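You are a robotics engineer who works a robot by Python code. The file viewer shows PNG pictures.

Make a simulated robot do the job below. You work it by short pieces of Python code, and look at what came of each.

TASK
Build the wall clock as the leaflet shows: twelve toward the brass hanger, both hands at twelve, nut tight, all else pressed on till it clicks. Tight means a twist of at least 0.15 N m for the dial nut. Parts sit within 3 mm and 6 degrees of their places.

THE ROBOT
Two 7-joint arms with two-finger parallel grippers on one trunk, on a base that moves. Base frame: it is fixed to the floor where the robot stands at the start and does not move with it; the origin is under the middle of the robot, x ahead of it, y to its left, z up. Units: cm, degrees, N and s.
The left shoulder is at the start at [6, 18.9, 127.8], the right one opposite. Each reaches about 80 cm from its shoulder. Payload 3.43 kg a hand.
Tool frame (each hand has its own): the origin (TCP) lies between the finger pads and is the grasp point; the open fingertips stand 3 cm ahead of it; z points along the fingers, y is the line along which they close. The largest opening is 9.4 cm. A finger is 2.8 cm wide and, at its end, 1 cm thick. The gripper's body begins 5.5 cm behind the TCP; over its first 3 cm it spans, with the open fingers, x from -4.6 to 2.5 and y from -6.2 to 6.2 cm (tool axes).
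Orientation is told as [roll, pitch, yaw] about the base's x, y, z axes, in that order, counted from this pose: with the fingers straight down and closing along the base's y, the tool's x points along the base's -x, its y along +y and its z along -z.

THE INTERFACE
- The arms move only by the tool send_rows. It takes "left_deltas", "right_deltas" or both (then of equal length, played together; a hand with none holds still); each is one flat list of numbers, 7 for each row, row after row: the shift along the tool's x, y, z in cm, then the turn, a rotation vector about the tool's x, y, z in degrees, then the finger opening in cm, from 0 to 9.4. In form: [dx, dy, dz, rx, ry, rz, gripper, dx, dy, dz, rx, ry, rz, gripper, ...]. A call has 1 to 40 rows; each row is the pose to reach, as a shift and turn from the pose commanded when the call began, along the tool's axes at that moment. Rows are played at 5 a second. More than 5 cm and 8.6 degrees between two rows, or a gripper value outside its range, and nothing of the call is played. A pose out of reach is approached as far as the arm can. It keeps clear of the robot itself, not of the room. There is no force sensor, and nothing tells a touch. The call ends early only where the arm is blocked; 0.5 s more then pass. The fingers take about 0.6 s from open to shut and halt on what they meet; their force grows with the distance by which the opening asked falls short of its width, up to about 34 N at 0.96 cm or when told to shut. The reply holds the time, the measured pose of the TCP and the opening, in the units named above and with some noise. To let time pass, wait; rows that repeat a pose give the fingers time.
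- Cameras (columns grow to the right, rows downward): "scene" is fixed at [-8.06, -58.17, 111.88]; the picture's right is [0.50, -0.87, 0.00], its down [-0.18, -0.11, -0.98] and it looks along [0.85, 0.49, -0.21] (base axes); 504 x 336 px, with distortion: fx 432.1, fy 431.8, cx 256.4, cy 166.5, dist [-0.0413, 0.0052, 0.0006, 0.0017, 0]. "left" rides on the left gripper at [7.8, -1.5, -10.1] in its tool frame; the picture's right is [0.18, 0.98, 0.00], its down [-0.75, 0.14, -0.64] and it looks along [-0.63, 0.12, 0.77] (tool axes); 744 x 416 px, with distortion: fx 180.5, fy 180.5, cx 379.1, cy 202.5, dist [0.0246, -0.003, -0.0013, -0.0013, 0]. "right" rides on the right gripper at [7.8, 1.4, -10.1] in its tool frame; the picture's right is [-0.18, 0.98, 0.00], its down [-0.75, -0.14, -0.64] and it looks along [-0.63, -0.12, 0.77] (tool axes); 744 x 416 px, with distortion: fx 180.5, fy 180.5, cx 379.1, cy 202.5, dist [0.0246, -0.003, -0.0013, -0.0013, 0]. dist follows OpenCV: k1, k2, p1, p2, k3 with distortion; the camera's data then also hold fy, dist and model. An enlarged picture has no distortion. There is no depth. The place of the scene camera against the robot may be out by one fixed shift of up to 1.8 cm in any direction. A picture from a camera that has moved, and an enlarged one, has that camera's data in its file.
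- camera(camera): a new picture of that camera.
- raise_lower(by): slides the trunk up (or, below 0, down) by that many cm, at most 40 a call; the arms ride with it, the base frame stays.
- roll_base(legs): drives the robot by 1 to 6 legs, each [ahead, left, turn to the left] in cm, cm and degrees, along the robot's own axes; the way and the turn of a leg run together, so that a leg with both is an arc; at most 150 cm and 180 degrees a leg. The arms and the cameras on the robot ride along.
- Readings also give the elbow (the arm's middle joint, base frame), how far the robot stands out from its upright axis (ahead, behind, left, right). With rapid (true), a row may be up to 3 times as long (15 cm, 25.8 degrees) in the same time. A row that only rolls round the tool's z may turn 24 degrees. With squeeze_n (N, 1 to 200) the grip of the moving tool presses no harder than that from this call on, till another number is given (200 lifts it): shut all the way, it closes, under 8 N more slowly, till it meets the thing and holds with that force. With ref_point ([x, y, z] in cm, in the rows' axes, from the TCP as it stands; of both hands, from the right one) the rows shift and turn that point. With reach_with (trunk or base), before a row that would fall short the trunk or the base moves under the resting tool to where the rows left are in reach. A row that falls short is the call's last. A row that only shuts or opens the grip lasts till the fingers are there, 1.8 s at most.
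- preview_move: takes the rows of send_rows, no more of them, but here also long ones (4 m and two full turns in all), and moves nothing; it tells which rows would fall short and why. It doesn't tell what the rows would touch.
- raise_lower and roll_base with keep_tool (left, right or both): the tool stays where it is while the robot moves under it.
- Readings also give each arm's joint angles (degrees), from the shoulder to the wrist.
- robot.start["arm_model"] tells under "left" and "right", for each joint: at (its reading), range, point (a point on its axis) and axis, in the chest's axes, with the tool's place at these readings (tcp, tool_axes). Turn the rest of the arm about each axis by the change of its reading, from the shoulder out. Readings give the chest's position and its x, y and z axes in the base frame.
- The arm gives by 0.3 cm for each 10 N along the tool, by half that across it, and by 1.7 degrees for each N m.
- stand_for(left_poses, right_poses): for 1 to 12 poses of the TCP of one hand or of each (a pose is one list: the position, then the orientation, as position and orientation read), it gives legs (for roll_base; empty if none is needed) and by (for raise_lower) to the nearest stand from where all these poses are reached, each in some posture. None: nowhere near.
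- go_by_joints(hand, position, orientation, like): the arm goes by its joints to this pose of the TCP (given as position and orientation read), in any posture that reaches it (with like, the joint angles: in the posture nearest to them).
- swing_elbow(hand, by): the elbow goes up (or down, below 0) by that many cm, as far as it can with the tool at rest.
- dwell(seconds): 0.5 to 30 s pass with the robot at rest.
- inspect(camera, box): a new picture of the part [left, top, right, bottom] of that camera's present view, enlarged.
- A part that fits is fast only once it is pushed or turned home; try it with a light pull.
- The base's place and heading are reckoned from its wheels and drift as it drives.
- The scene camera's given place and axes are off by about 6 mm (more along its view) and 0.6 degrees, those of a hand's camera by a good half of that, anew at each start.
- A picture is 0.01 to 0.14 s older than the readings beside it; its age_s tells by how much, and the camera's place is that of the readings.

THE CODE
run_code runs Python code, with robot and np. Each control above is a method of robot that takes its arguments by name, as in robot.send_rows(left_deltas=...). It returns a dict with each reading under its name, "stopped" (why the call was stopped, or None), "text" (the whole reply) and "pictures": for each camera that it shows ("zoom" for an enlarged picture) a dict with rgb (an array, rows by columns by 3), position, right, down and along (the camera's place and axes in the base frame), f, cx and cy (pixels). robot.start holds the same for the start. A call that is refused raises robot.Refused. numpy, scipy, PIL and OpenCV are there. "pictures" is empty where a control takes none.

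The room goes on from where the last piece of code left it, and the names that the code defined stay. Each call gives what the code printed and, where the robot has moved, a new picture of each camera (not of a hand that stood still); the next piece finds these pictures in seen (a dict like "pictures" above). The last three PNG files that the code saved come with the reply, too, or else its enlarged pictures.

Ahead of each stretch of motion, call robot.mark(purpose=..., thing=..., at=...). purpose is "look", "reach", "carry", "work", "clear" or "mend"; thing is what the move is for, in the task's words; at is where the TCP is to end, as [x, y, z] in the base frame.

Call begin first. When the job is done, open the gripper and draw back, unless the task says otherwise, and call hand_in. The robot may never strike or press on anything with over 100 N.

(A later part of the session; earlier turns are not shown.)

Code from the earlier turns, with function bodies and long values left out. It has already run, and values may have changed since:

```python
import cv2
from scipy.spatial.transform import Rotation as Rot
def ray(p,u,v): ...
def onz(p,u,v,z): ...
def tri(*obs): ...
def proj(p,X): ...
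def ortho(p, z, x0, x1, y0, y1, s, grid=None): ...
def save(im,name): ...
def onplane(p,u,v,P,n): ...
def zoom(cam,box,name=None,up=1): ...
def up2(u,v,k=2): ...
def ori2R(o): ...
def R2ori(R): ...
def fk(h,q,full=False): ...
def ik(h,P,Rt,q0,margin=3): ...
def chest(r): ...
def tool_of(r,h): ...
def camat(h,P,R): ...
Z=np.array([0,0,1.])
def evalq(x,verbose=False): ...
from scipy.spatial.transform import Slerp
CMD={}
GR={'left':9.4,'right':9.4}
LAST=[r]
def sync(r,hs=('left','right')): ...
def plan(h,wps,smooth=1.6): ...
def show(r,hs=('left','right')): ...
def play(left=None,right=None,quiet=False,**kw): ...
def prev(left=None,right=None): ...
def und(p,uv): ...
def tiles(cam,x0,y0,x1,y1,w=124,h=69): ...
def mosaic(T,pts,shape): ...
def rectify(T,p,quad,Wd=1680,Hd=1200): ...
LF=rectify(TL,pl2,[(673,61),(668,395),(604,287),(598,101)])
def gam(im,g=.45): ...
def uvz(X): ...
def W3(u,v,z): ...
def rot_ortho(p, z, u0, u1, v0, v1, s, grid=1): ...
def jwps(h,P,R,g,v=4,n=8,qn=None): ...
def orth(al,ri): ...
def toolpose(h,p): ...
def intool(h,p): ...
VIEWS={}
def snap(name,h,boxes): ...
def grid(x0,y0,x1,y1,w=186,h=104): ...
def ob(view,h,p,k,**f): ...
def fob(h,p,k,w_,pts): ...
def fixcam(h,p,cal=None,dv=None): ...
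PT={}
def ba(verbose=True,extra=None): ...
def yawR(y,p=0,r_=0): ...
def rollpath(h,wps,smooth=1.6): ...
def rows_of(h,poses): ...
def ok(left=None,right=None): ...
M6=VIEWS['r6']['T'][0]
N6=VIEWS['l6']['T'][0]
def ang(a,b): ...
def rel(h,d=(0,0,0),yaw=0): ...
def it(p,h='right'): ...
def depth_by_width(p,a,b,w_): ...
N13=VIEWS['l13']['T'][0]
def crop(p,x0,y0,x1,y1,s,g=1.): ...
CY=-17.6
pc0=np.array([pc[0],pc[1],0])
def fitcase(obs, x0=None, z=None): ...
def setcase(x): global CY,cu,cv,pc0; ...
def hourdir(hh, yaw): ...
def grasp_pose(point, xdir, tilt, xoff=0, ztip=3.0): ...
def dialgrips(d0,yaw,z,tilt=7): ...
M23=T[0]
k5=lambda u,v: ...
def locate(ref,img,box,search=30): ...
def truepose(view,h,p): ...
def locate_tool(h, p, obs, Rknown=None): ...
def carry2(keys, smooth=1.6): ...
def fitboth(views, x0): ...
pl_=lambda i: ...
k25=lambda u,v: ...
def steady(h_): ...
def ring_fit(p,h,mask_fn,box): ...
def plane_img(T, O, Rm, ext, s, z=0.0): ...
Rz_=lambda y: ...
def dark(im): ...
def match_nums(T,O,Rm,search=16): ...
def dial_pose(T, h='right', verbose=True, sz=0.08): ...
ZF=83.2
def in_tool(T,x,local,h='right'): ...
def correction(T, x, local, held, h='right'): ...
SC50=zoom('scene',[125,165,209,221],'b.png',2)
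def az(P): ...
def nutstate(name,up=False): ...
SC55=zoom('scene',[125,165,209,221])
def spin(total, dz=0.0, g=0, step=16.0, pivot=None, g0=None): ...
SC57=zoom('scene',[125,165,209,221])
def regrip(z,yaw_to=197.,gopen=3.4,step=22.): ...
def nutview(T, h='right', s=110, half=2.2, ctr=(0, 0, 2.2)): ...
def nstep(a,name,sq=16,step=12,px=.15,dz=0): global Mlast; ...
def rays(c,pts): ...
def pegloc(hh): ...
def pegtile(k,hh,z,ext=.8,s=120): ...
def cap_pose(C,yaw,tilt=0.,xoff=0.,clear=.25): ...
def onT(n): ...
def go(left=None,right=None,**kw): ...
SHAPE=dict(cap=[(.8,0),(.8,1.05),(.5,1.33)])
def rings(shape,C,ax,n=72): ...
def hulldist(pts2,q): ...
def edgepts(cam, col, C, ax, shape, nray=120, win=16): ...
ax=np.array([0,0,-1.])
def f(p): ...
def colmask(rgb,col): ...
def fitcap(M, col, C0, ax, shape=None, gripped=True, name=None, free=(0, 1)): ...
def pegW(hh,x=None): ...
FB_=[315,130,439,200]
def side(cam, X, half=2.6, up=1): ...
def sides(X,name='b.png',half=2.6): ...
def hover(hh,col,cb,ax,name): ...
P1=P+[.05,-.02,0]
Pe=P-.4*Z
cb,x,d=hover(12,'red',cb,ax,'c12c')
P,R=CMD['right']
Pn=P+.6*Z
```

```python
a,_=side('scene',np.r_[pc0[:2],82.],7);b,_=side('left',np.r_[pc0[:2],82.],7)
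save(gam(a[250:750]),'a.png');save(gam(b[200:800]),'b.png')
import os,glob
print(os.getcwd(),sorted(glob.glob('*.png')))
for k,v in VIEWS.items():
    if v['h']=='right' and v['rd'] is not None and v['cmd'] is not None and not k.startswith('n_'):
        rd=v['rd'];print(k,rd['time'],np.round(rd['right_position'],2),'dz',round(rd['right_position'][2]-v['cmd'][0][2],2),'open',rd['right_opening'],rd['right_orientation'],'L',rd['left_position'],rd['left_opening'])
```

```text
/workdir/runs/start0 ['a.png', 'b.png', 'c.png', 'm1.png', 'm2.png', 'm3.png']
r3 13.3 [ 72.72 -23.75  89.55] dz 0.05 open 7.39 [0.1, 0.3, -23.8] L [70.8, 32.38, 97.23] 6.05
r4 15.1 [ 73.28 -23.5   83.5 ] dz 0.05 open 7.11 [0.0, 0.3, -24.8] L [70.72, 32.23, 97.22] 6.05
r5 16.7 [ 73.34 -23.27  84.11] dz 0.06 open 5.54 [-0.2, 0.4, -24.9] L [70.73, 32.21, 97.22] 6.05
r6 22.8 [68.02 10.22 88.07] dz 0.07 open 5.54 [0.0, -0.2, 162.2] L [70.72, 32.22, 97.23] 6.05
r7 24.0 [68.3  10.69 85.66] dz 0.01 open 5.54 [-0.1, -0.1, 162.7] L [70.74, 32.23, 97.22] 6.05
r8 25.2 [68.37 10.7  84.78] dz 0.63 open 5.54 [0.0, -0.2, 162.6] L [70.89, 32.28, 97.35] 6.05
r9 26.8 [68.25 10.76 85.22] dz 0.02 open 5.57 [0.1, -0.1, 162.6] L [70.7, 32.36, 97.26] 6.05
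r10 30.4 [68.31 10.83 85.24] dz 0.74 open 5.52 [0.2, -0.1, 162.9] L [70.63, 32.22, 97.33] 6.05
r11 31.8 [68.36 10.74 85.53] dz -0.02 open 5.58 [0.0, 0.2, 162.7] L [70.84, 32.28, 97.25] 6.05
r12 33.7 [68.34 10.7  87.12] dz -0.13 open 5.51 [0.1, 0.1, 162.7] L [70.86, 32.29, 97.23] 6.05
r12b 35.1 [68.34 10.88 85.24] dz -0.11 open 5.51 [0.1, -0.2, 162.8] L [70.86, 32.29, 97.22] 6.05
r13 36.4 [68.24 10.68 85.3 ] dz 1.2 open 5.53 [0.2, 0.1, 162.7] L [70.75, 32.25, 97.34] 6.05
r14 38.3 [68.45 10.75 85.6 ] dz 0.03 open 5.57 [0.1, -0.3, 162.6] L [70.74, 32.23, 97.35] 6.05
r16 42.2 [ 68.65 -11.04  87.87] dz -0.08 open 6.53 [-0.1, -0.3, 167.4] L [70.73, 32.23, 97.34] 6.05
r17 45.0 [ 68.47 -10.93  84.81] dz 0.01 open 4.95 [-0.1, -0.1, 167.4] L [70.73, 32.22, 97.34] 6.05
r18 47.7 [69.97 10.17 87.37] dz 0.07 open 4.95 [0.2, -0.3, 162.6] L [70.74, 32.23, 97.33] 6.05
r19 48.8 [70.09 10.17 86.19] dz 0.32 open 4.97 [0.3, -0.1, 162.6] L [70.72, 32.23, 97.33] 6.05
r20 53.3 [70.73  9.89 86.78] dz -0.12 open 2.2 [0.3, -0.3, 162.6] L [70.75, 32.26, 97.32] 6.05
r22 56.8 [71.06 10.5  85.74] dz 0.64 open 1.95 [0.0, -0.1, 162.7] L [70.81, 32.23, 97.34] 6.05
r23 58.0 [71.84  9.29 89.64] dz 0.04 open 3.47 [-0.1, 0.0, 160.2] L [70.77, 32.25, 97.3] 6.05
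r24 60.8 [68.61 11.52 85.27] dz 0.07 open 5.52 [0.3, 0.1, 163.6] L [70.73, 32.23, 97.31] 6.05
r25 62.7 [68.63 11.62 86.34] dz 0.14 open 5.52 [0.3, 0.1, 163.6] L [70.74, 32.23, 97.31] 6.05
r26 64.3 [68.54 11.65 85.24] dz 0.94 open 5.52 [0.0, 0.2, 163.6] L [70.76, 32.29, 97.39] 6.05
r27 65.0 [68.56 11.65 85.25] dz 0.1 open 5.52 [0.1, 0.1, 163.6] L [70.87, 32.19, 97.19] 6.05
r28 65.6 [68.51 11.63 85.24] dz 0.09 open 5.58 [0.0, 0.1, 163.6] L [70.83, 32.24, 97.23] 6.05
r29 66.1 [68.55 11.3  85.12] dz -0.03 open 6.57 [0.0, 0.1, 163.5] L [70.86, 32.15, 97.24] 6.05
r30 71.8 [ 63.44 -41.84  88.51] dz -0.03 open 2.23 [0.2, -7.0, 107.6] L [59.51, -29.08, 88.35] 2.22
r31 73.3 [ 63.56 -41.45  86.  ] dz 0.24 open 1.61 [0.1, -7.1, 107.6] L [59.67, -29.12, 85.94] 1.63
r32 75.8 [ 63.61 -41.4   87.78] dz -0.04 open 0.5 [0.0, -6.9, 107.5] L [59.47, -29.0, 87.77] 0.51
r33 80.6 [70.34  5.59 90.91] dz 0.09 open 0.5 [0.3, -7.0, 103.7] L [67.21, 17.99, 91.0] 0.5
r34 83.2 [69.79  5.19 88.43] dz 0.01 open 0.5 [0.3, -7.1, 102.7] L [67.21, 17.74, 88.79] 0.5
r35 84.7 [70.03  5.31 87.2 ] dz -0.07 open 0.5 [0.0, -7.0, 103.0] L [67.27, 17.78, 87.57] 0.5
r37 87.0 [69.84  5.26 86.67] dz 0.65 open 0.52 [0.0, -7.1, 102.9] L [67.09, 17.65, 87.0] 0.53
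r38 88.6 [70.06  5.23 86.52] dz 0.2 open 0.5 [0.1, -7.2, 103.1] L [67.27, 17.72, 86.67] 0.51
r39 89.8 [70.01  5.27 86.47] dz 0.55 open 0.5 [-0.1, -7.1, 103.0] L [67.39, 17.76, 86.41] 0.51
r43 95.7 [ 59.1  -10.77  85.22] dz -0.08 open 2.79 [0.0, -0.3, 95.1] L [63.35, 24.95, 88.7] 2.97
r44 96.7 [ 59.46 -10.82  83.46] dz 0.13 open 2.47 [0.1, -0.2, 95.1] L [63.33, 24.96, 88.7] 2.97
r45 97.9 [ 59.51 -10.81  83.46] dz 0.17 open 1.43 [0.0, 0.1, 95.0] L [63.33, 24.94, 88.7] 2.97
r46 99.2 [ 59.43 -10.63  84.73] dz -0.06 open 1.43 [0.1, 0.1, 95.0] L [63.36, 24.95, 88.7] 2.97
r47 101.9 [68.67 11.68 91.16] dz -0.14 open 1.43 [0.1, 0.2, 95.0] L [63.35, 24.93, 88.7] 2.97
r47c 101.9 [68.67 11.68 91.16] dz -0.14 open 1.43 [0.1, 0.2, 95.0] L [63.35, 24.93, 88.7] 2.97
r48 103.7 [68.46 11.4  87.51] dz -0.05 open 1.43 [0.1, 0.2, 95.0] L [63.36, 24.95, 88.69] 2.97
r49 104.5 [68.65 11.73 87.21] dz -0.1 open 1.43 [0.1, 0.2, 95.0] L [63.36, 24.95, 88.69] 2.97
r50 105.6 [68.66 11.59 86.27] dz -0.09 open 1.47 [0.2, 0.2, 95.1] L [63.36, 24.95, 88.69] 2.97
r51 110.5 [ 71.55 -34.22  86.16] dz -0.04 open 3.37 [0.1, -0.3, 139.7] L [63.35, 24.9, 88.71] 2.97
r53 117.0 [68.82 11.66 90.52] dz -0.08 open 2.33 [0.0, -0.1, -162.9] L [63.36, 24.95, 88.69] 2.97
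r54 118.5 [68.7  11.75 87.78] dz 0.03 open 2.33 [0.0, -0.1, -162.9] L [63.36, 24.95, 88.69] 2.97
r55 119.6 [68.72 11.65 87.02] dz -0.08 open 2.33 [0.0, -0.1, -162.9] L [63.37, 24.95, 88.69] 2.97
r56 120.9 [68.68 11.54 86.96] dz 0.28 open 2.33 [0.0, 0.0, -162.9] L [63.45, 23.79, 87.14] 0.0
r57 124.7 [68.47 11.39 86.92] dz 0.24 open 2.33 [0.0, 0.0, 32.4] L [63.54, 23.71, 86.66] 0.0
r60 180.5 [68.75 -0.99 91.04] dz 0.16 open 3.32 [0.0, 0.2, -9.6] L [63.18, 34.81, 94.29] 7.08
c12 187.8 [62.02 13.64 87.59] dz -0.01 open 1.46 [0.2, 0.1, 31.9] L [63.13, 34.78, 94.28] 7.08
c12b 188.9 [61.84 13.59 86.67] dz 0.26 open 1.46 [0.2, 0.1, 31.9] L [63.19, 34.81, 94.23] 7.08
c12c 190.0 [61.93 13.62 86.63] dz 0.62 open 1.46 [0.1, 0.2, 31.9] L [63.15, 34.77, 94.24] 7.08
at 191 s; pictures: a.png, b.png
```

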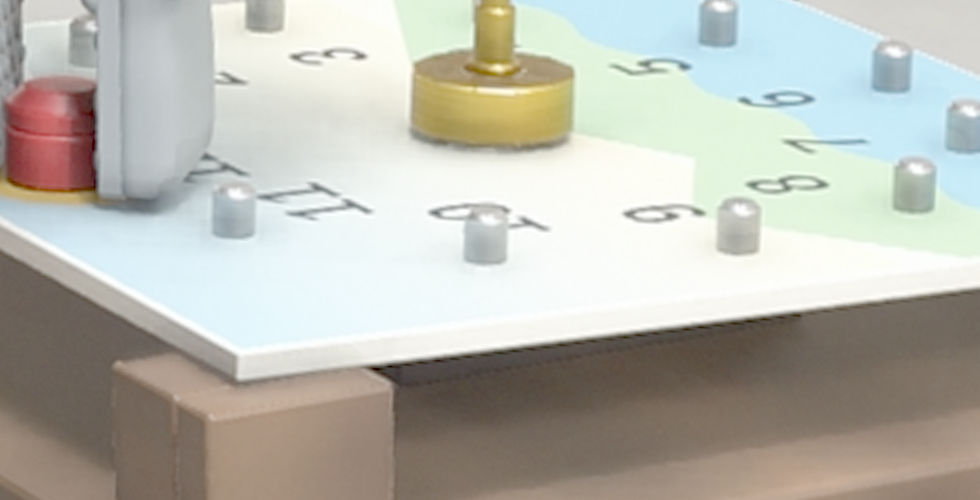

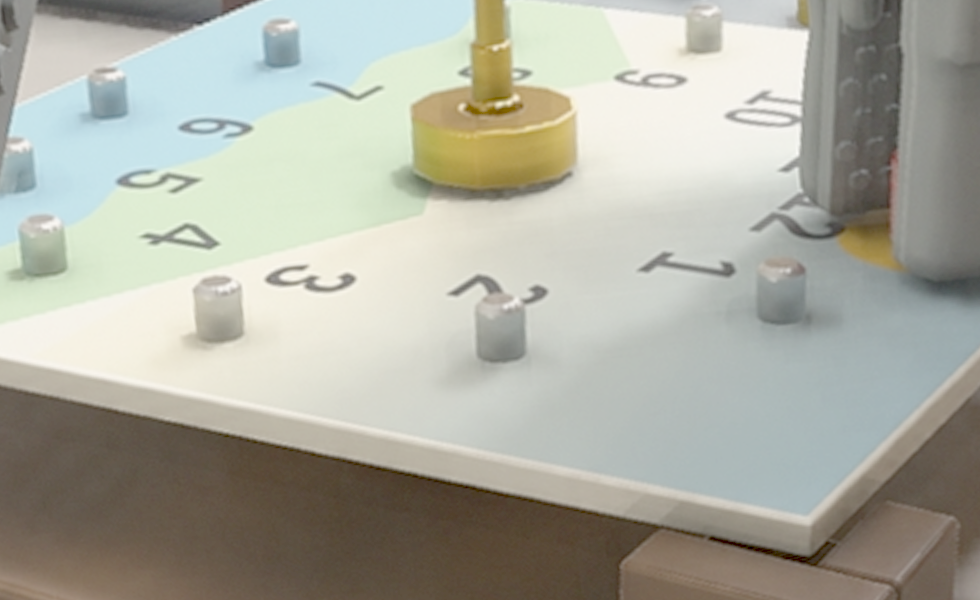

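View /workdir/runs/start0/m1.png

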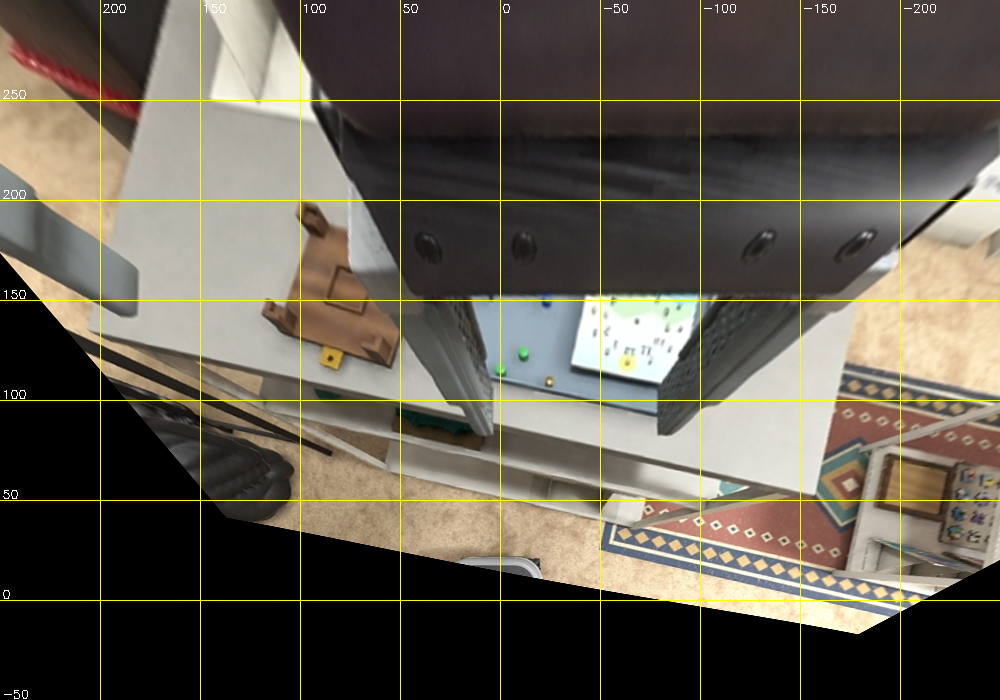

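```python
def ispic(v): return isinstance(v,dict) and 'rgb' in v
for k,v in list(globals().items()):
    if k.startswith('_'): continue
    if ispic(v): print(k,'pic',np.round(v['position'],0),round(v['f']),end=' | ')
    elif isinstance(v,(list,tuple)) and len(v) and all(ispic(a) for a in v): print(k,'list',len(v),np.round(v[0]['position'],0),round(v[0]['f']),end=' | ')
    elif isinstance(v,np.ndarray) and v.ndim==3 and v.shape[0]>200: print(k,'arr',v.shape,end=' | ')
    elif isinstance(v,dict) and len(v) and any(ispic(a) for a in v.values()): print(k,'dict',list(v)[:6],end=' | ')
print()
for k,v in VIEWS.items():
    if not k.startswith('n_'): print(k,len(v['T']),np.round(v['T'][0]['position'],0),end='; ')
```

```text
seen dict ['scene', 'right', 'left'] | c pic [  8.   2. -11.] 1082 | p pic [ 55. -21.  95.] 1080 | P0 dict ['scene', 'right', 'left'] | a arr (980, 980, 3) | b arr (980, 980, 3) | ZA pic [ 33.   6. 119.] 448 | ZB pic [ 33.   6. 119.] 754 | ZC pic [ 27. -21. 119.] 380 | z pic [ -8. -58. 112.] 2545 | S1 pic [ -8. -58. 112.] 1136 | S2 pic [ -8. -58. 112.] 1077 | S3 pic [ -8. -58. 112.] 1189 | ps pic [ -8. -58. 112.] 432 | pr pic [ 27. -21. 119.] 180 | pl pic [ 33.   6. 119.] 180 | S4 pic [ -8. -58. 112.] 2545 | S5 pic [ -8. -58. 112.] 2553 | S6 pic [ -8. -58. 112.] 1800 | S7 pic [ -8. -58. 112.] 1684 | S8 pic [ -8. -58. 112.] 1679 | ZR1 pic [ 27. -21. 119.] 941 | ZZ pic [ 27. -21. 119.] 763 | ZY pic [ 33.   6. 119.] 761 | L1 pic [ 57.   2. 119.] 613 | R1 pic [ 45. -23. 119.] 621 | L2 pic [ 57.   2. 119.] 482 | R2 pic [ 45. -23. 119.] 477 | pr1 pic [ 45. -23. 119.] 180 | pl1 pic [ 57.   2. 119.] 180 | L3 pic [ 57.   2. 119.] 962 | pl2 pic [ 90.  -0. 143.] 180 | TL list 7 [ 90.  -0. 143.] 1109 | LF arr (1240, 1720, 3) | A list 5 [64. 18. 97.] 782 | B list 5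 [64. 18. 96.] 782 | F1 pic [ -8. -58. 112.] 1777 | F2 pic [ 45. -23. 119.] 565 | F3 pic [ -8. -58. 112.] 1046 | P2 dict ['scene', 'right', 'left'] | P3 dict ['scene', 'right', 'left'] | M3 pic [61. 12. 96.] 1080 | T list 5 [ 61.   2. 101.] 1098 | M4 pic [ 67. -19.  94.] 631 | TLz list 1 [ 72.  43. 104.] 1078 | M6 pic [75.  7. 98.] 508 | N6 pic [ 72.  43. 104.] 839 | M6b pic [75.  7. 98.] 669 | M6c pic [75.  7. 98.] 766 | c6 pic [75.  6. 99.] 508 | M5 pic [ 67. -19.  94.] 631 | M8 pic [75.  7. 95.] 949 | M9 pic [75.  7. 95.] 949 | M7 pic [75.  7. 96.] 949 | z9 pic [75.  7. 95.] 1033 | a0 arr (417, 744, 3) | a1 arr (417, 744, 3) | cam pic [  8.   2. -11.] 1080 | N13 pic [ 72.  43. 104.] 1078 | M13 pic [75.  7. 95.] 949 | SC14 pic [ -8. -58. 112.] 2545 | SC15 pic [ -8. -58. 112.] 2545 | B1 pic [75.  7. 95.] 1129 | cl pic [ 72.  43. 104.] 1078 | cr pic [ 79.   5. 100.] 1085 | p_ pic [ 65. -51.  98.] 676 | M18 pic [77.  7. 97.] 1036 | SC20 pic [ -8. -58. 112.] 2545 | N20 pic [ 72.  43. 104.] 1078 | M20 pic [78.  6. 97.] 1036 | cs pic [ -7. -58. 111.] 1803 | SC21 pic [ -8. -58. 112.] 2545 | SC22 pic [ -8. -58. 112.] 2545 | M22 pic [78.  7. 96.] 1036 | M23 pic [ 79.   5. 100.] 1085 | N23 pic [ 72.  43. 104.] 1078 | M25 pic [76.  8. 96.] 1085 | M24 pic [76.  8. 95.] 1085 | M26 pic [75.  8. 95.] 1085 | M27 pic [76.  8. 95.] 1085 | M28 pic [76.  8. 95.] 1085 | m pic [75.  8. 95.] 1085 | M29 pic [75.  8. 95.] 1085 | M30 pic [ 65. -51.  98.] 676 | N30 pic [ 55. -21.  97.] 676 | M31 pic [ 65. -51.  95.] 1080 | N31 pic [ 55. -21.  95.] 1080 | SC31 pic [ -8. -58. 112.] 1442 | M32 pic [ 65. -50.  97.] 1080 | N32 pic [ 56. -21.  97.] 1080 | SC32 pic [ -8. -58. 112.] 1442 | M33 pic [ 71.  -3. 100.] 543 | N33 pic [ 64.  26. 100.] 522 | SC33 pic [ -8. -58. 112.] 1779 | SC34 pic [ -8. -58.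 112.] 1779 | M34 pic [70. -4. 97.] 543 | N34 pic [64. 26. 98.] 523 | SC35 pic [ -8. -58. 112.] 1779 | M35 pic [71. -4. 96.] 543 | N35 pic [64. 26. 97.] 522 | SC36 pic [ -8. -58. 112.] 1779 | SC37 pic [ -8. -58. 112.] 1779 | M37 pic [71. -4. 96.] 543 | N37 pic [64. 26. 96.] 522 | SC38 pic [ -8. -58. 112.] 1779 | M38 pic [71. -4. 96.] 543 | N38 pic [64. 26. 96.] 522 | SC39 pic [ -8. -58. 112.] 1779 | M39 pic [71. -4. 95.] 543 | N39 pic [64. 26. 96.] 522 | SC40 pic [ -8. -58. 112.] 1779 | SC41 pic [ -8. -58. 112.] 1779 | SC42 pic [ -8. -58. 112.] 1779 | M43 pic [ 58. -19.  95.] 1082 | M44 pic [ 59. -19.  93.] 1080 | SC44 pic [ -8. -58. 112.] 2545 | M45 pic [ 59. -19.  94.] 1080 | M46 pic [ 59. -19.  95.] 1080 | M47 pic [ 68.   4. 101.] 1080 | M47b pic [ 68.   4. 101.] 542 | N47 pic [61. 37. 91.] 1078 | REF arr (689, 689, 3) | T47 list 6 [ 68.   4. 101.] 731 | ci pic [ 68.   4. 102.] 1080 | pim arr (601, 601, 3) | T48 list 4 [68.  4. 97.] 730 | M48 pic [68.  4. 97.] 1080 | T49 list 4 [68.  4. 97.] 730 | M49 pic [68.  4. 97.] 1080 | T50 list 4 [68.  4. 96.] 730 | M50 pic [68.  4. 96.] 1080 | SC50 pic [ -8. -58. 112.] 2545 | S9 pic [ -8. -58. 112.] 1803 | M51 pic [ 77. -40.  96.] 1082 | SC51 pic [ -8. -58. 112.] 2545 | M52 pic [ 78. -40.  94.] 1080 | T53 list 4 [ 77.  12. 101.] 732 | M53 pic [ 77.  12. 101.] 1080 | T54 list 4 [77. 13. 98.] 732 | M54 pic [77. 13. 98.] 1080 | T55 list 6 [77. 12. 97.] 736 | M55 pic [77. 12. 97.] 1080 | SC55 pic [ -8. -58. 112.] 2545 | T56 list 6 [77. 12. 97.] 736 | M56 pic [77. 12. 97.] 1080 | SC56 pic [ -8. -58. 112.] 2545 | SC56b pic [ -8. -58. 112.] 2534 | N56 pic [61. 36. 89.] 1082 | T57 list 6 [61.  9. 97.] 736 | M57 pic [61.  9. 97.] 1080 | SC57 pic [ -8. -58. 112.] 2545 | M pic [ 61. -22.  94.] 1080 | M0 pic [76. 13. 97.] 1080 | M1 pic [76.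 12. 97.] 1080 | M2 pic [61. 11. 96.] 1080 | Mlast pic [64. 18. 97.] 1080 | ca pic [  8.   2. -11.] 773 | C list 5 [ 61.   2. 102.] 1098 | im arr (834, 1488, 3) | 
r3 9 [ 66. -19. 100.]; l3 4 [ 72.  43. 104.]; r4 13 [ 67. -19.  94.]; r5 1 [ 67. -19.  94.]; r6 10 [75.  7. 98.]; l6 1 [ 72.  43. 104.]; r7 1 [75.  7. 96.]; l7 1 [ 72.  43. 104.]; r8 1 [75.  7. 95.]; l8 1 [ 72.  43. 104.]; r9 1 [75.  7. 95.]; l9 1 [ 72.  43. 104.]; r10 1 [75.  7. 95.]; r11 1 [75.  7. 95.]; l11 1 [ 72.  43. 104.]; r12 1 [75.  7. 97.]; r12b 1 [75.  7. 95.]; r13 1 [75.  7. 95.]; l13 1 [ 72.  43. 104.]; r14 1 [75.  7. 96.]; l14 1 [ 72.  43. 104.]; r16 10 [ 76. -14.  98.]; l16 1 [ 72.  43. 104.]; r17 1 [ 76. -14.  95.]; r18 1 [77.  7. 97.]; l18 1 [ 72.  43. 104.]; r19 1 [77.  6. 96.]; r20 1 [78.  6. 97.]; l20 1 [ 72.  43. 104.]; l21 1 [ 72.  43. 104.]; r22 1 [78.  7. 96.]; r23 1 [ 79.   5. 100.]; l23 1 [ 72.  43. 104.]; r24 1 [76.  8. 95.]; r25 1 [76.  8. 96.]; r26 1 [75.  8. 95.]; r27 1 [76.  8. 95.]; r28 1 [76.  8. 95.]; l28 1 [ 72.  43. 104.]; r29 1 [75.  8. 95.]; r30 10 [ 65. -51.  98.]; l30 10 [ 55. -21.  97.]; r31 1 [ 65. -51.  95.]; l31 1 [ 55. -21.  95.]; r32 1 [ 65. -50.  97.]; l32 1 [ 56. -21.  97.]; r33 1 [ 71.  -3. 100.]; l33 1 [ 64.  26. 100.]; r34 1 [70. -4. 97.]; l34 1 [64. 26. 98.]; r35 1 [71. -4. 96.]; l35 1 [64. 26. 97.]; r37 1 [71. -4. 96.]; l37 1 [64. 26. 96.]; r38 1 [71. -4. 96.]; l38 1 [64. 26. 96.]; r39 1 [71. -4. 95.]; l39 1 [64. 26. 96.]; r43 10 [ 58. -19.  95.]; r44 1 [ 59. -19.  93.]; r45 1 [ 59. -19.  94.]; r46 1 [ 59. -19.  95.]; r47 2 [ 68.   4. 101.]; l47 1 [61. 37. 91.]; r47c 6 [ 68.   4. 101.]; r48 4 [68.  4. 97.]; r49 4 [68.  4. 97.]; r50 4 [68.  4. 96.]; r51 10 [ 77. -40.  96.]; r53 4 [ 77.  12. 101.]; r54 4 [77. 13. 98.]; r55 6 [77. 12. 97.]; r56 6 [77. 12. 97.];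 r57 6 [61.  9. 97.]; r60 5 [ 61.   2. 101.]; c12 4 [55. 11. 98.]; c12b 4 [55. 11. 97.]; c12c 4 [55. 11. 96.];
at 191 s; pictures: none, as the robot has not moved
```

```python
save(LF,'a.png')
save(np.vstack([np.hstack([N6['rgb'],N13['rgb']]),np.hstack([M6['rgb'],M23['rgb']])]) if N6['rgb'].shape==N13['rgb'].shape==M6['rgb'].shape==M23['rgb'].shape else N6['rgb'],'b.png')
print([x_['rgb'].shape for x_ in(N6,N13,M6,M23)])
```

```text
[(417, 744, 3), (417, 744, 3), (417, 744, 3), (417, 744, 3)]
at 191 s; pictures: a.png, b.png
```

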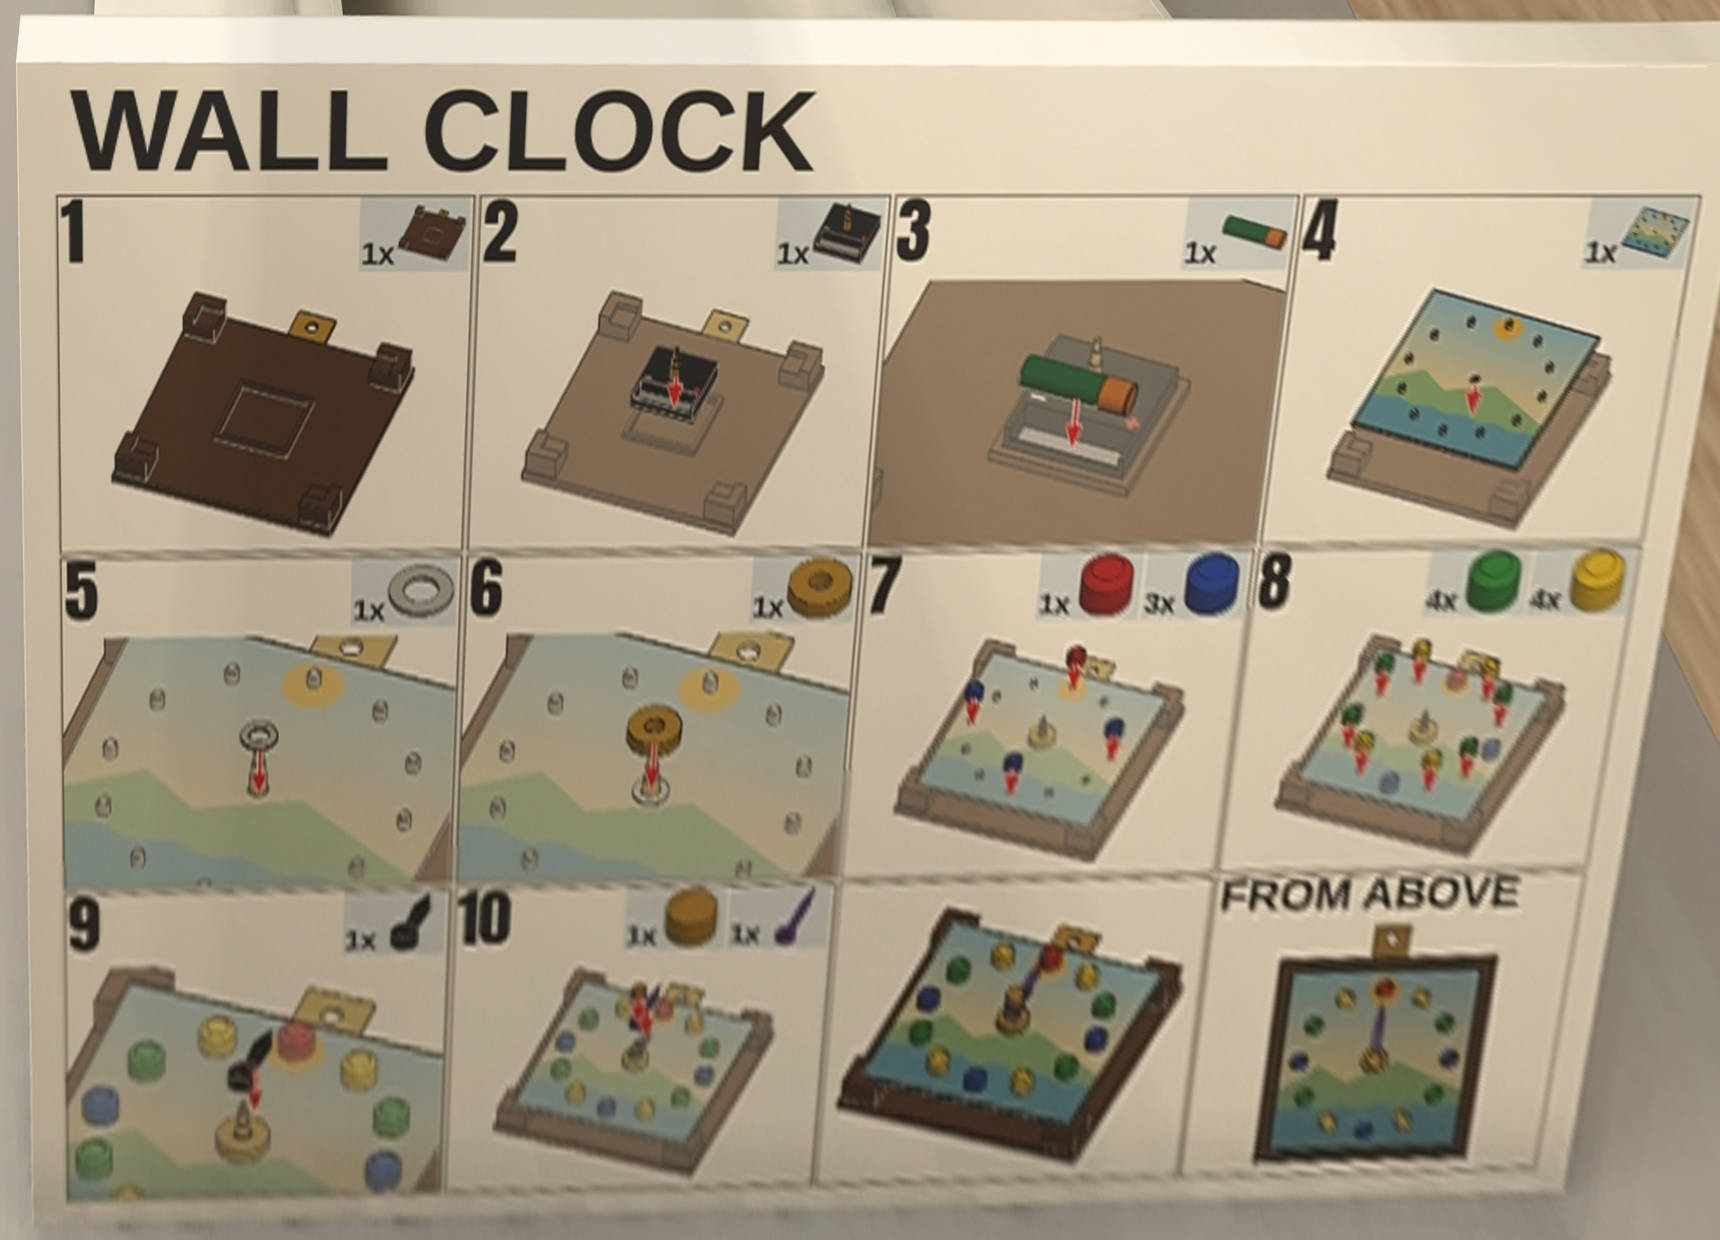

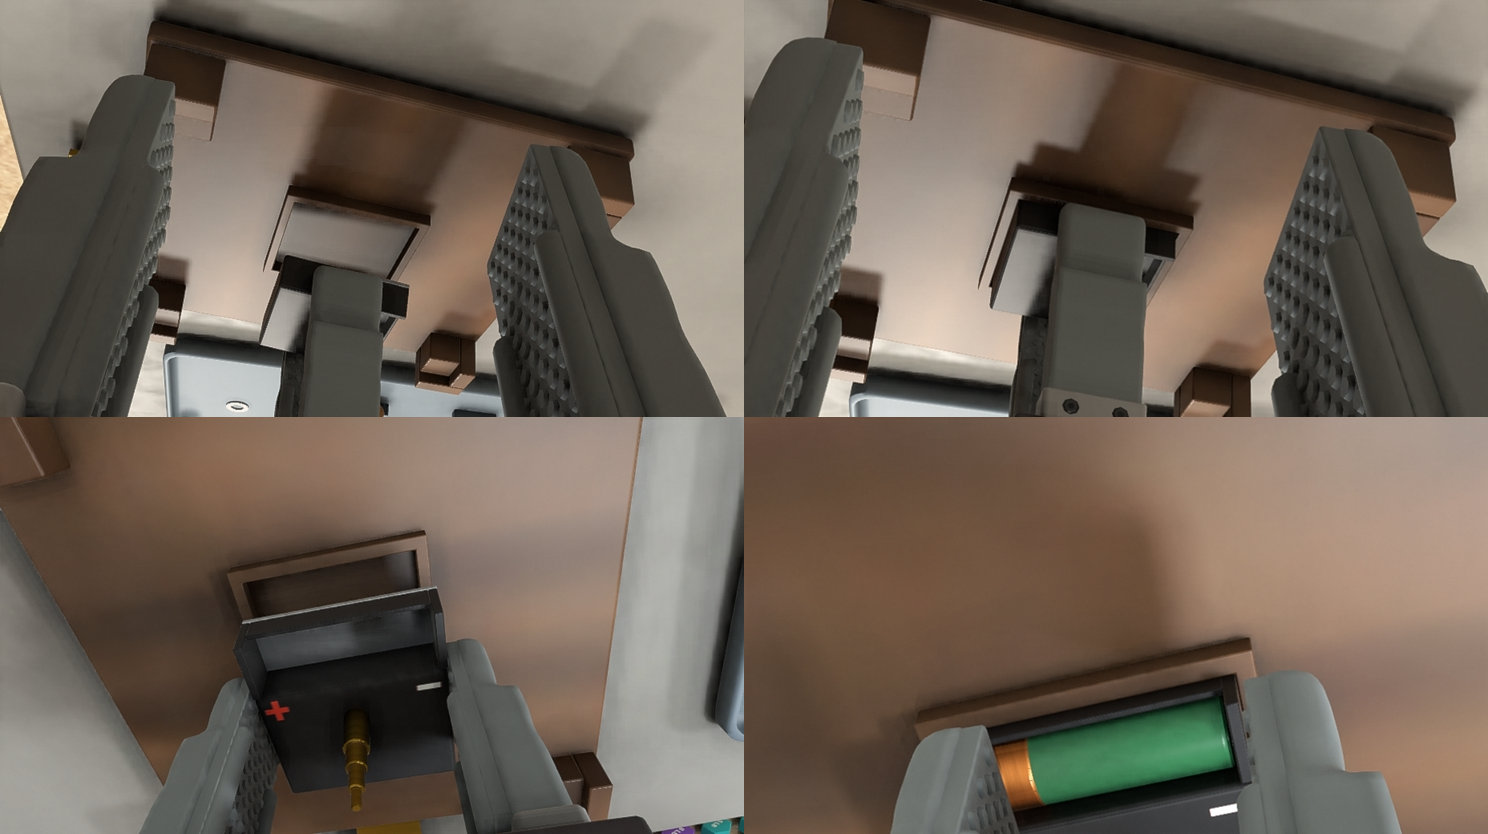

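```python
P,R=CMD['right']
robot.mark(purpose='mend',thing='dial',at=[float(v) for v in P-.75*Z])
r=go(right=[(P-.15*Z,R,0),(P-.35*Z,R,0),(P-.55*Z,R,0),(P-.75*Z,R,0)],squeeze_n=10)
SV=sides(pegW(12)+1.*Z)
zoom('scene',[108,160,228,240],'a.png')
cb,x,d=hover(12,'red',cb,ax,'c12d');zoom('scene',[108,160,228,240],'a.png')
```

```text
right [61.9  13.57 86.71] [0.0, 0.0, 31.9] open 1.54 err [-0.13  0.02  0.3 ] rot err [ 0.   0.  -0.1] q [-51.8, 51.1, 30.4, 64.1, 0.2, 34.3, 6.4]
t 192.7 stopped None chest [23.96, 4.18, 118.56]
dial [ 68.51  11.59  83.16 -17.9 ] numerals [7, 8, 9, 10, 11] rms 0.002
cap [-0.13 -0.04  3.25] 18 0.35 to peg foot [-0.01 -0.01 -0.07] tool [ 0.01 -0.    0.07]
at 193 s; pictures: scene, right, b.png, a.png
```

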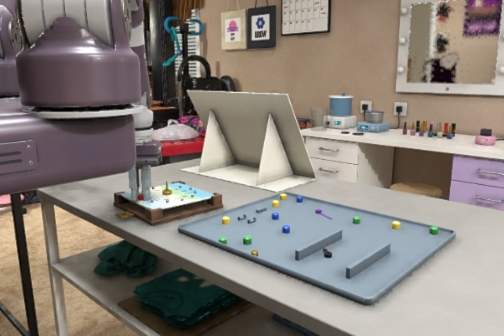

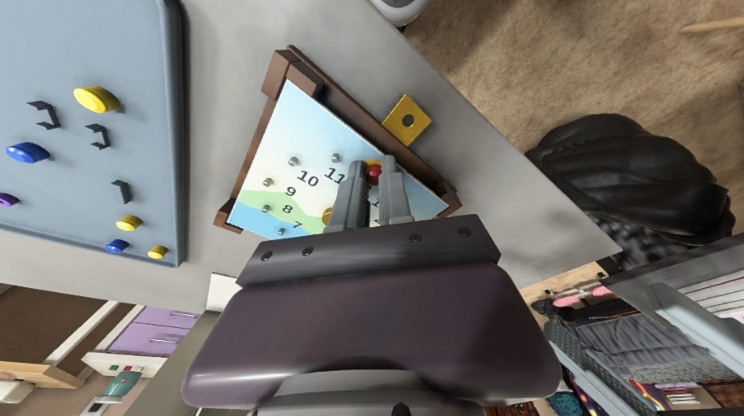

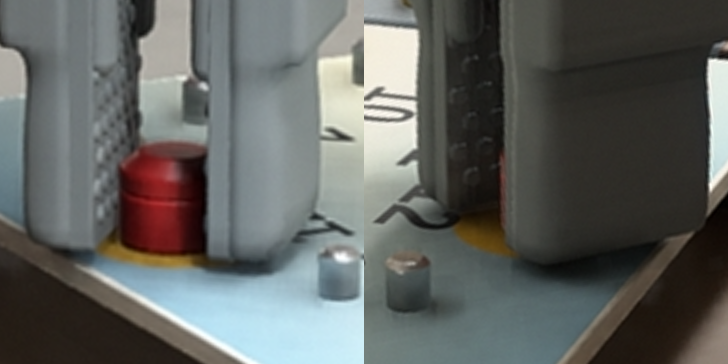

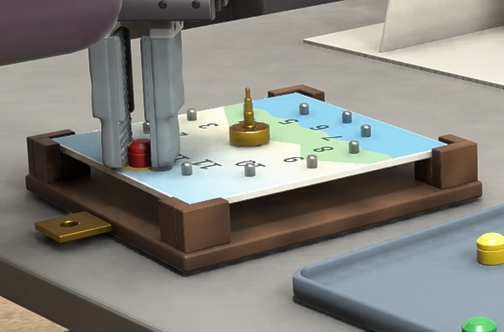

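```python
def scn(): return zoom('scene',[125,165,209,221])
def disp(pa,pb,X,hw=14,hh=16):
    # image shift of the patch round the world point X from picture pa to pb, in cm (right, up)
    ca,cb_=fixcam('scene',pa),fixcam('scene',pb);al=X-ca['position'];al/=np.linalg.norm(al);rt=np.cross(al,Z);rt/=np.linalg.norm(rt);dn=np.cross(al,rt);S=50
    def im(c,m):
        n=2*m+1;uu,vv=np.meshgrid((np.arange(n)-m)/S,(np.arange(n)-m)/S);return cv2.GaussianBlur(mosaic([c],X+uu.reshape(-1,1)*rt+vv.reshape(-1,1)*dn,(n,n)),(0,0),1)
    t=im(ca,24);s_=im(cb_,48);m=cv2.matchTemplate(s_,t,cv2.TM_CCOEFF_NORMED);j,k_=np.unravel_index(m.argmax(),m.shape)
    if not(0<j<48 and 0<k_<48): return np.array([np.nan,np.nan,0])
    sub=lambda a,b,c:.5*(a-c)/(a-2*b+c)
    return np.array([(k_-24+sub(*m[j,k_-1:k_+2]))/S,-(j-24+sub(*m[j-1:j+2,k_]))/S,m[j,k_]])
Sn=scn()
save(np.vstack([np.hstack([SC50['rgb'],SC57['rgb']]),np.hstack([SC55['rgb'],Sn['rgb']])]),'a.png')
pts={f'p{h_}':pegW(h_)+.4*Z for h_ in(3,5,6,7,8,9,10,11)};pts['tip']=np.r_[68.55,11.55,86.1]
for k_,X in pts.items(): print(k_,disp(SC57,Sn,X).round(3),disp(SC50,Sn,X).round(3))
```

```text
p3 [-0.059  0.021  0.707] [-0.058  0.014  0.711]
p5 [-0.027 -0.033  0.924] [-0.021 -0.043  0.941]
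p6 [-0.069 -0.066  0.989] [-0.066 -0.071  0.989]
p7 [-0.136 -0.07   0.99 ] [-0.129 -0.072  0.969]
p8 [-0.206 -0.059  0.994] [-0.197 -0.069  0.929]
p9 [-0.261 -0.028  0.984] [-0.254 -0.037  0.987]
p10 [-0.282  0.     0.961] [-0.28  -0.007  0.956]
p11 [-0.271  0.038  0.77 ] [-0.269  0.03   0.766]
tip [-0.082  0.01   0.921] [0.33  0.343 0.691]
at 193 s; pictures: a.png
```

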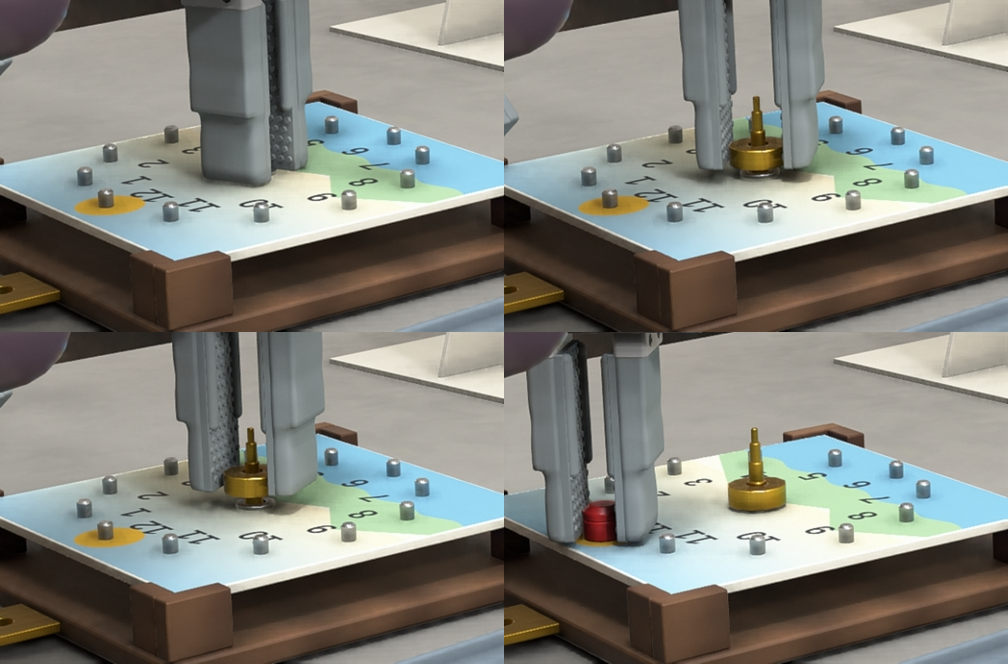

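```python
setcase([68.5,11.55,-18.0])
SHAFT=np.array([68.53,11.53])
def segdist(a,b,p):
    a,b=a[:2],b[:2];t=np.clip((p-a)@(b-a)/((b-a)@(b-a)),0,1);return np.linalg.norm(a+t*(b-a)-p)
def tipz(R): return 3*R[2,2]-1.4*abs(R[2,0])   # lowest finger corner relative to the TCP
def mixR(Ra,Rb,t): return Slerp([0,1],Rot.from_matrix([Ra,Rb]))(t).as_matrix()
def travel(P0,R0,P1,R1,g0,g1,up0,up1,under=0.,zmin=85.6,v1=1.3,g_mid=None):
    # straight up, an arc at a safe height, straight down
    a=P0+R0@[0,0,3.];b=P1+R1@[0,0,3.]
    zc=max(zmin,87.3 if segdist(a,b,SHAFT)<4.6 else 0)+under
    D=np.linalg.norm((P1-P0)[:2]);f0=min(.3,4.5/D);f1=min(.3,4.5/D)
    def at(t):
        Rt=mixR(R0,R1,t);p=P0+(P1-P0)*t;p[2]=zc-tipz(Rt);return p,Rt
    A,RA=at(f0);B,RB=at(1-f1)
    A[2]=max(A[2],P0[2]+up0+.3);B[2]=max(B[2],P1[2]+up1+.3)
    if segdist(a,a+(b-a)*f0,SHAFT)<4.6: up0=max(up0,A[2]-P0[2]-.6)
    if segdist(b,a+(b-a)*(1-f1),SHAFT)<4.6: up1=max(up1,B[2]-P1[2]-.6)
    gm=g1 if g_mid is None else g_mid
    return [(P0+up0*Z,R0,g0,1.6),(A,RA,gm,3.5),(B,RB,gm,4.3),(P1+up1*Z,R1,g1,3.),(P1,R1,g1,v1)]
def reach_ok(poses):
    t=robot.preview_move(right_deltas=rows_of('right',[(p,R_,3.) for p,R_ in poses]))['text'];return True if 'every row is in reach' in t else t
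ST={}
def fetch(n,col,yaw,tilt=0.,xoff=0.,down=0.,gopen=3.,grel=2.2,thing=None,shape='cap',clear=.25,C=None):
    P,R=CMD['right'];P0=P-down*Z
    C=onT(n) if C is None else C;Pg,Rg=cap_pose(C,yaw,tilt,xoff,clear)
    pre=[(P0,R,0),(P0,R,grel)]
    CMD['right']=(P0,R);GR['right']=grel
    rows=plan('right',travel(P0,R,Pg,Rg,grel,gopen,1.9,2.4))
    CMD['right']=(P,R);GR['right']=0
    assert ok(right=pre+rows)
    robot.mark(purpose='clear',thing=ST.get('thing','red cap'),at=[float(v) for v in P0]);play(right=pre,quiet=True)
    ST.update(col=col,ax=Rg.T@Z,thing=thing or col+' cap',shape=SHAPE[shape],xoff=xoff)
    robot.mark(purpose='reach',thing=ST['thing'],at=[float(v) for v in Pg]);r=go(right=rows)
    c0=Rg.T@(C-Pg);ST['c0']=c0
    c,nq,res=fitcap(zoom('right',FB_),col,c0,ST['ax'],shape=ST['shape'],gripped=False,name='a.png');ST['cb']=c
    print('cap off the grasp point',(c-c0).round(2),nq,round(res,2))
def grip_carry(hh,yaw,sq=30,hov=1.1,target=None):
    P,R=CMD['right'];off=ST['cb']-ST['c0']
    robot.mark(purpose='reach',thing=ST['thing'],at=[float(v) for v in P])
    r=play(right=[(P,R,0)]*2,squeeze_n=sq)
    assert r['right_opening']>1.0
    c=ST['cb'].copy();c[1]=0
    c,nq,res=fitcap(zoom('right',FB_),ST['col'],c,ST['ax'],shape=ST['shape']);ST['cb']=c;ST['hh']=hh
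    Rp=Rz_(yaw-R2ori(R)[2])@R;Ph=(pegW(hh) if target is None else target)+hov*Z-Rp@c
    rows=plan('right',travel(P,R,Ph,Rp,0,0,2.,1.,under=.3))
    robot.mark(purpose='carry',thing=ST['thing'],at=[float(v) for v in Ph]);r=go(right=rows)
    return look(hh)
def look(hh,tag='',sv=True,local=None):
    T=snap(f'c{hh}{tag}','right',grid(230,10,530,245));x=dial_pose(T,sz=.3)
    c,nq,res=fitcap(zoom('right',FB_),ST['col'],ST['cb'],ST['ax'],shape=ST['shape'],name='a.png');ST['cb']=c
    loc=pegloc(hh) if local is None else local
    d=correction(T,x,loc,c);ST.update(x=x,d=d);print('cap',c.round(2),nq,round(res,2),'to seat',d.round(2))
    if sv:
        X=np.array([pc0[0],pc0[1],ZF])+Rz_(CY)@loc+1.*Z
        a,_=side('scene',X);b,_=side('left',X);m=cv2.cvtColor(cv2.imread('a.png'),cv2.COLOR_BGR2RGB);m=cv2.resize(m,(int(480*364/400),364))
        save(np.hstack([m,a,b]),'a.png')
    return d
# reach check of the places
for hh,yw,tl in[(3,32,7),(6,32,7),(4,20,9),(5,12,9),(2,20,0)]:
    Pp,Rp=cap_pose(pegW(hh),yw,tl);print(hh,reach_ok([(Pp+4*Z,Rp),(Pp-.7*Z,Rp)]))
PT['b1']=np.array([73.0,-15.58,81.78]);PT['b2']=np.array([66.78,-21.32,81.78])
fetch('b1','blue',32,7,down=-.25)
```

```text
3 True
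6 True
4 True
5 True
2 True
right [ 72.82 -15.85  83.99] [0.3, -6.8, 32.2] open 3.06 err [ 0.13 -0.08  0.15] rot err [0.1 0.3 0.2] q [-11.4, 52.3, 33.8, 63.3, 9.6, 25.4, -42.5]
t 196.7 stopped None chest [23.95, 4.27, 118.73]
cap off the grasp point [ 0.13 -0.08 -0.02] 115 0.53
at 197 s; pictures: scene, right, a.png
```

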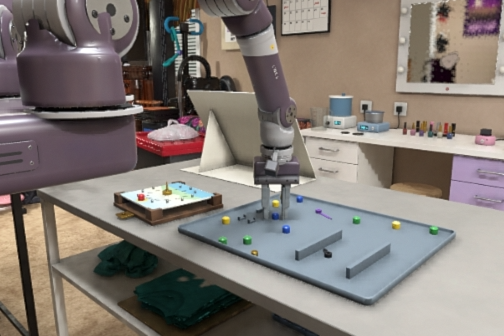

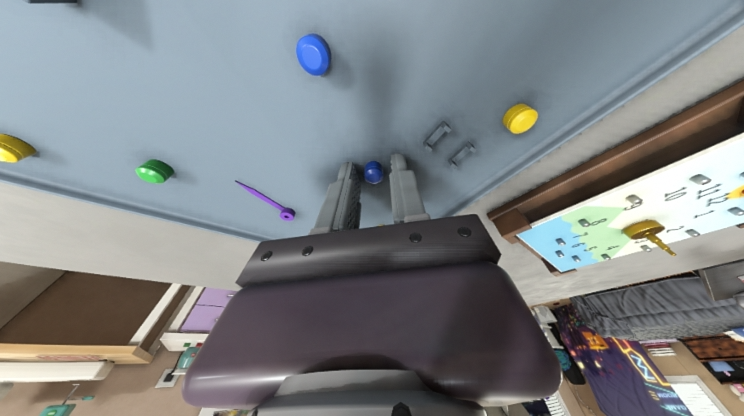

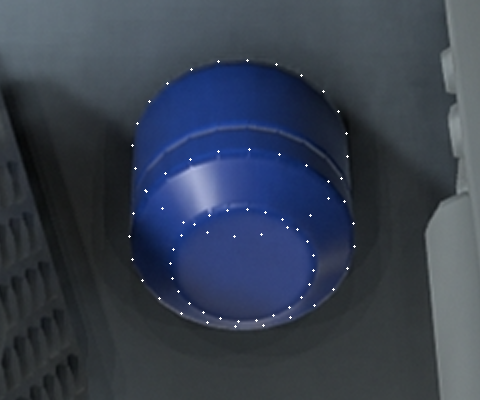

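```python
zs=[toolpose('right',robot.inspect(camera='right',box=FB_)['pictures']['zoom'])[0] for _ in range(4)]
print(np.round(zs,3),CMD['right'][0].round(3))
t=robot.preview_move(right_deltas=[0,0,0,0,0,0,3.]);print({k:v for k,v in t.items() if k!='pictures'})
(a,ca)=side('scene',onT('b1')+1.*Z);save(a,'a.png')
```

```text
[[ 72.784 -15.603  83.887]
 [ 72.784 -15.603  83.887]
 [ 72.784 -15.603  83.887]
 [ 72.784 -15.603  83.887]] [ 72.69  -15.774  83.836]
{'stopped': None, 'text': 'every row is in reach', 'every row is in reach': ''}
at 197 s; pictures: scene, a.png
```

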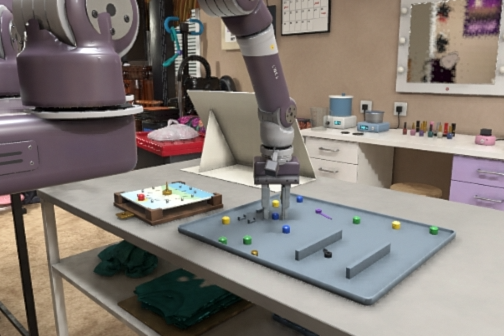

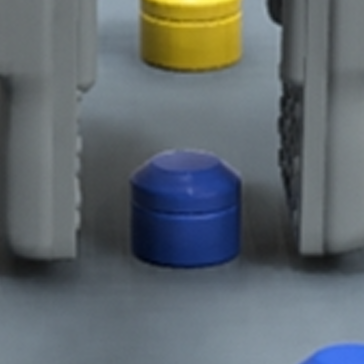

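```python
def zsamples():
    p=robot.camera(camera='right')['pictures']['right'];return [LAST[0]['right_position'][2],toolpose('right',p)[0][2]]
def grip_carry(hh,yaw,sq=30,hov=1.1,target=None,local=None):
    P,R=CMD['right'];zs=zsamples()
    robot.mark(purpose='reach',thing=ST['thing'],at=[float(v) for v in P])
    r=play(right=[(P,R,0)]*2,squeeze_n=sq,quiet=True);zs+=zsamples()
    dz=.8*(np.mean(zs)-P[2])-.03;print('open',r['right_opening'],'z',np.round(np.array(zs)-P[2],2),round(dz,2))
    assert r['right_opening']>1.0
    c=ST['cb']-dz*ST['ax'];c[1]=0
    c,nq,res=fitcap(zoom('right',FB_),ST['col'],c,ST['ax'],shape=ST['shape']);ST['cb']=c;ST['hh']=hh
    Rp=Rz_(yaw-R2ori(R)[2])@R;Ph=(pegW(hh) if target is None else target)+hov*Z-Rp@c
    rows=plan('right',travel(P,R,Ph,Rp,0,0,2.,1.,under=.3))
    robot.mark(purpose='carry',thing=ST['thing'],at=[float(v) for v in Ph]);r=go(right=rows)
    return look(hh,local=local)
d=grip_carry(3,32)
```

```text
open 1.48 z [ 0.15  0.05  0.15 -0.01] 0.04
right [70.38 17.8  87.77] [0.2, -6.9, 32.1] open 1.48 err [-0.01  0.04  0.04] rot err [0.1 0.2 0.1] q [-50.0, 66.1, 18.2, 46.1, -0.6, 42.5, 5.0]
t 201.2 stopped None chest [23.94, 4.29, 118.56]
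dial [ 68.46  11.61  83.22 -18.  ] numerals [1, 2, 3, 4, 5, 6, 7, 12] rms 0.001
cap [0.03 0.01 3.45] 32 0.44 to seat [-0.07 -0.02 -1.08]
at 201 s; pictures: scene, right, a.png
```

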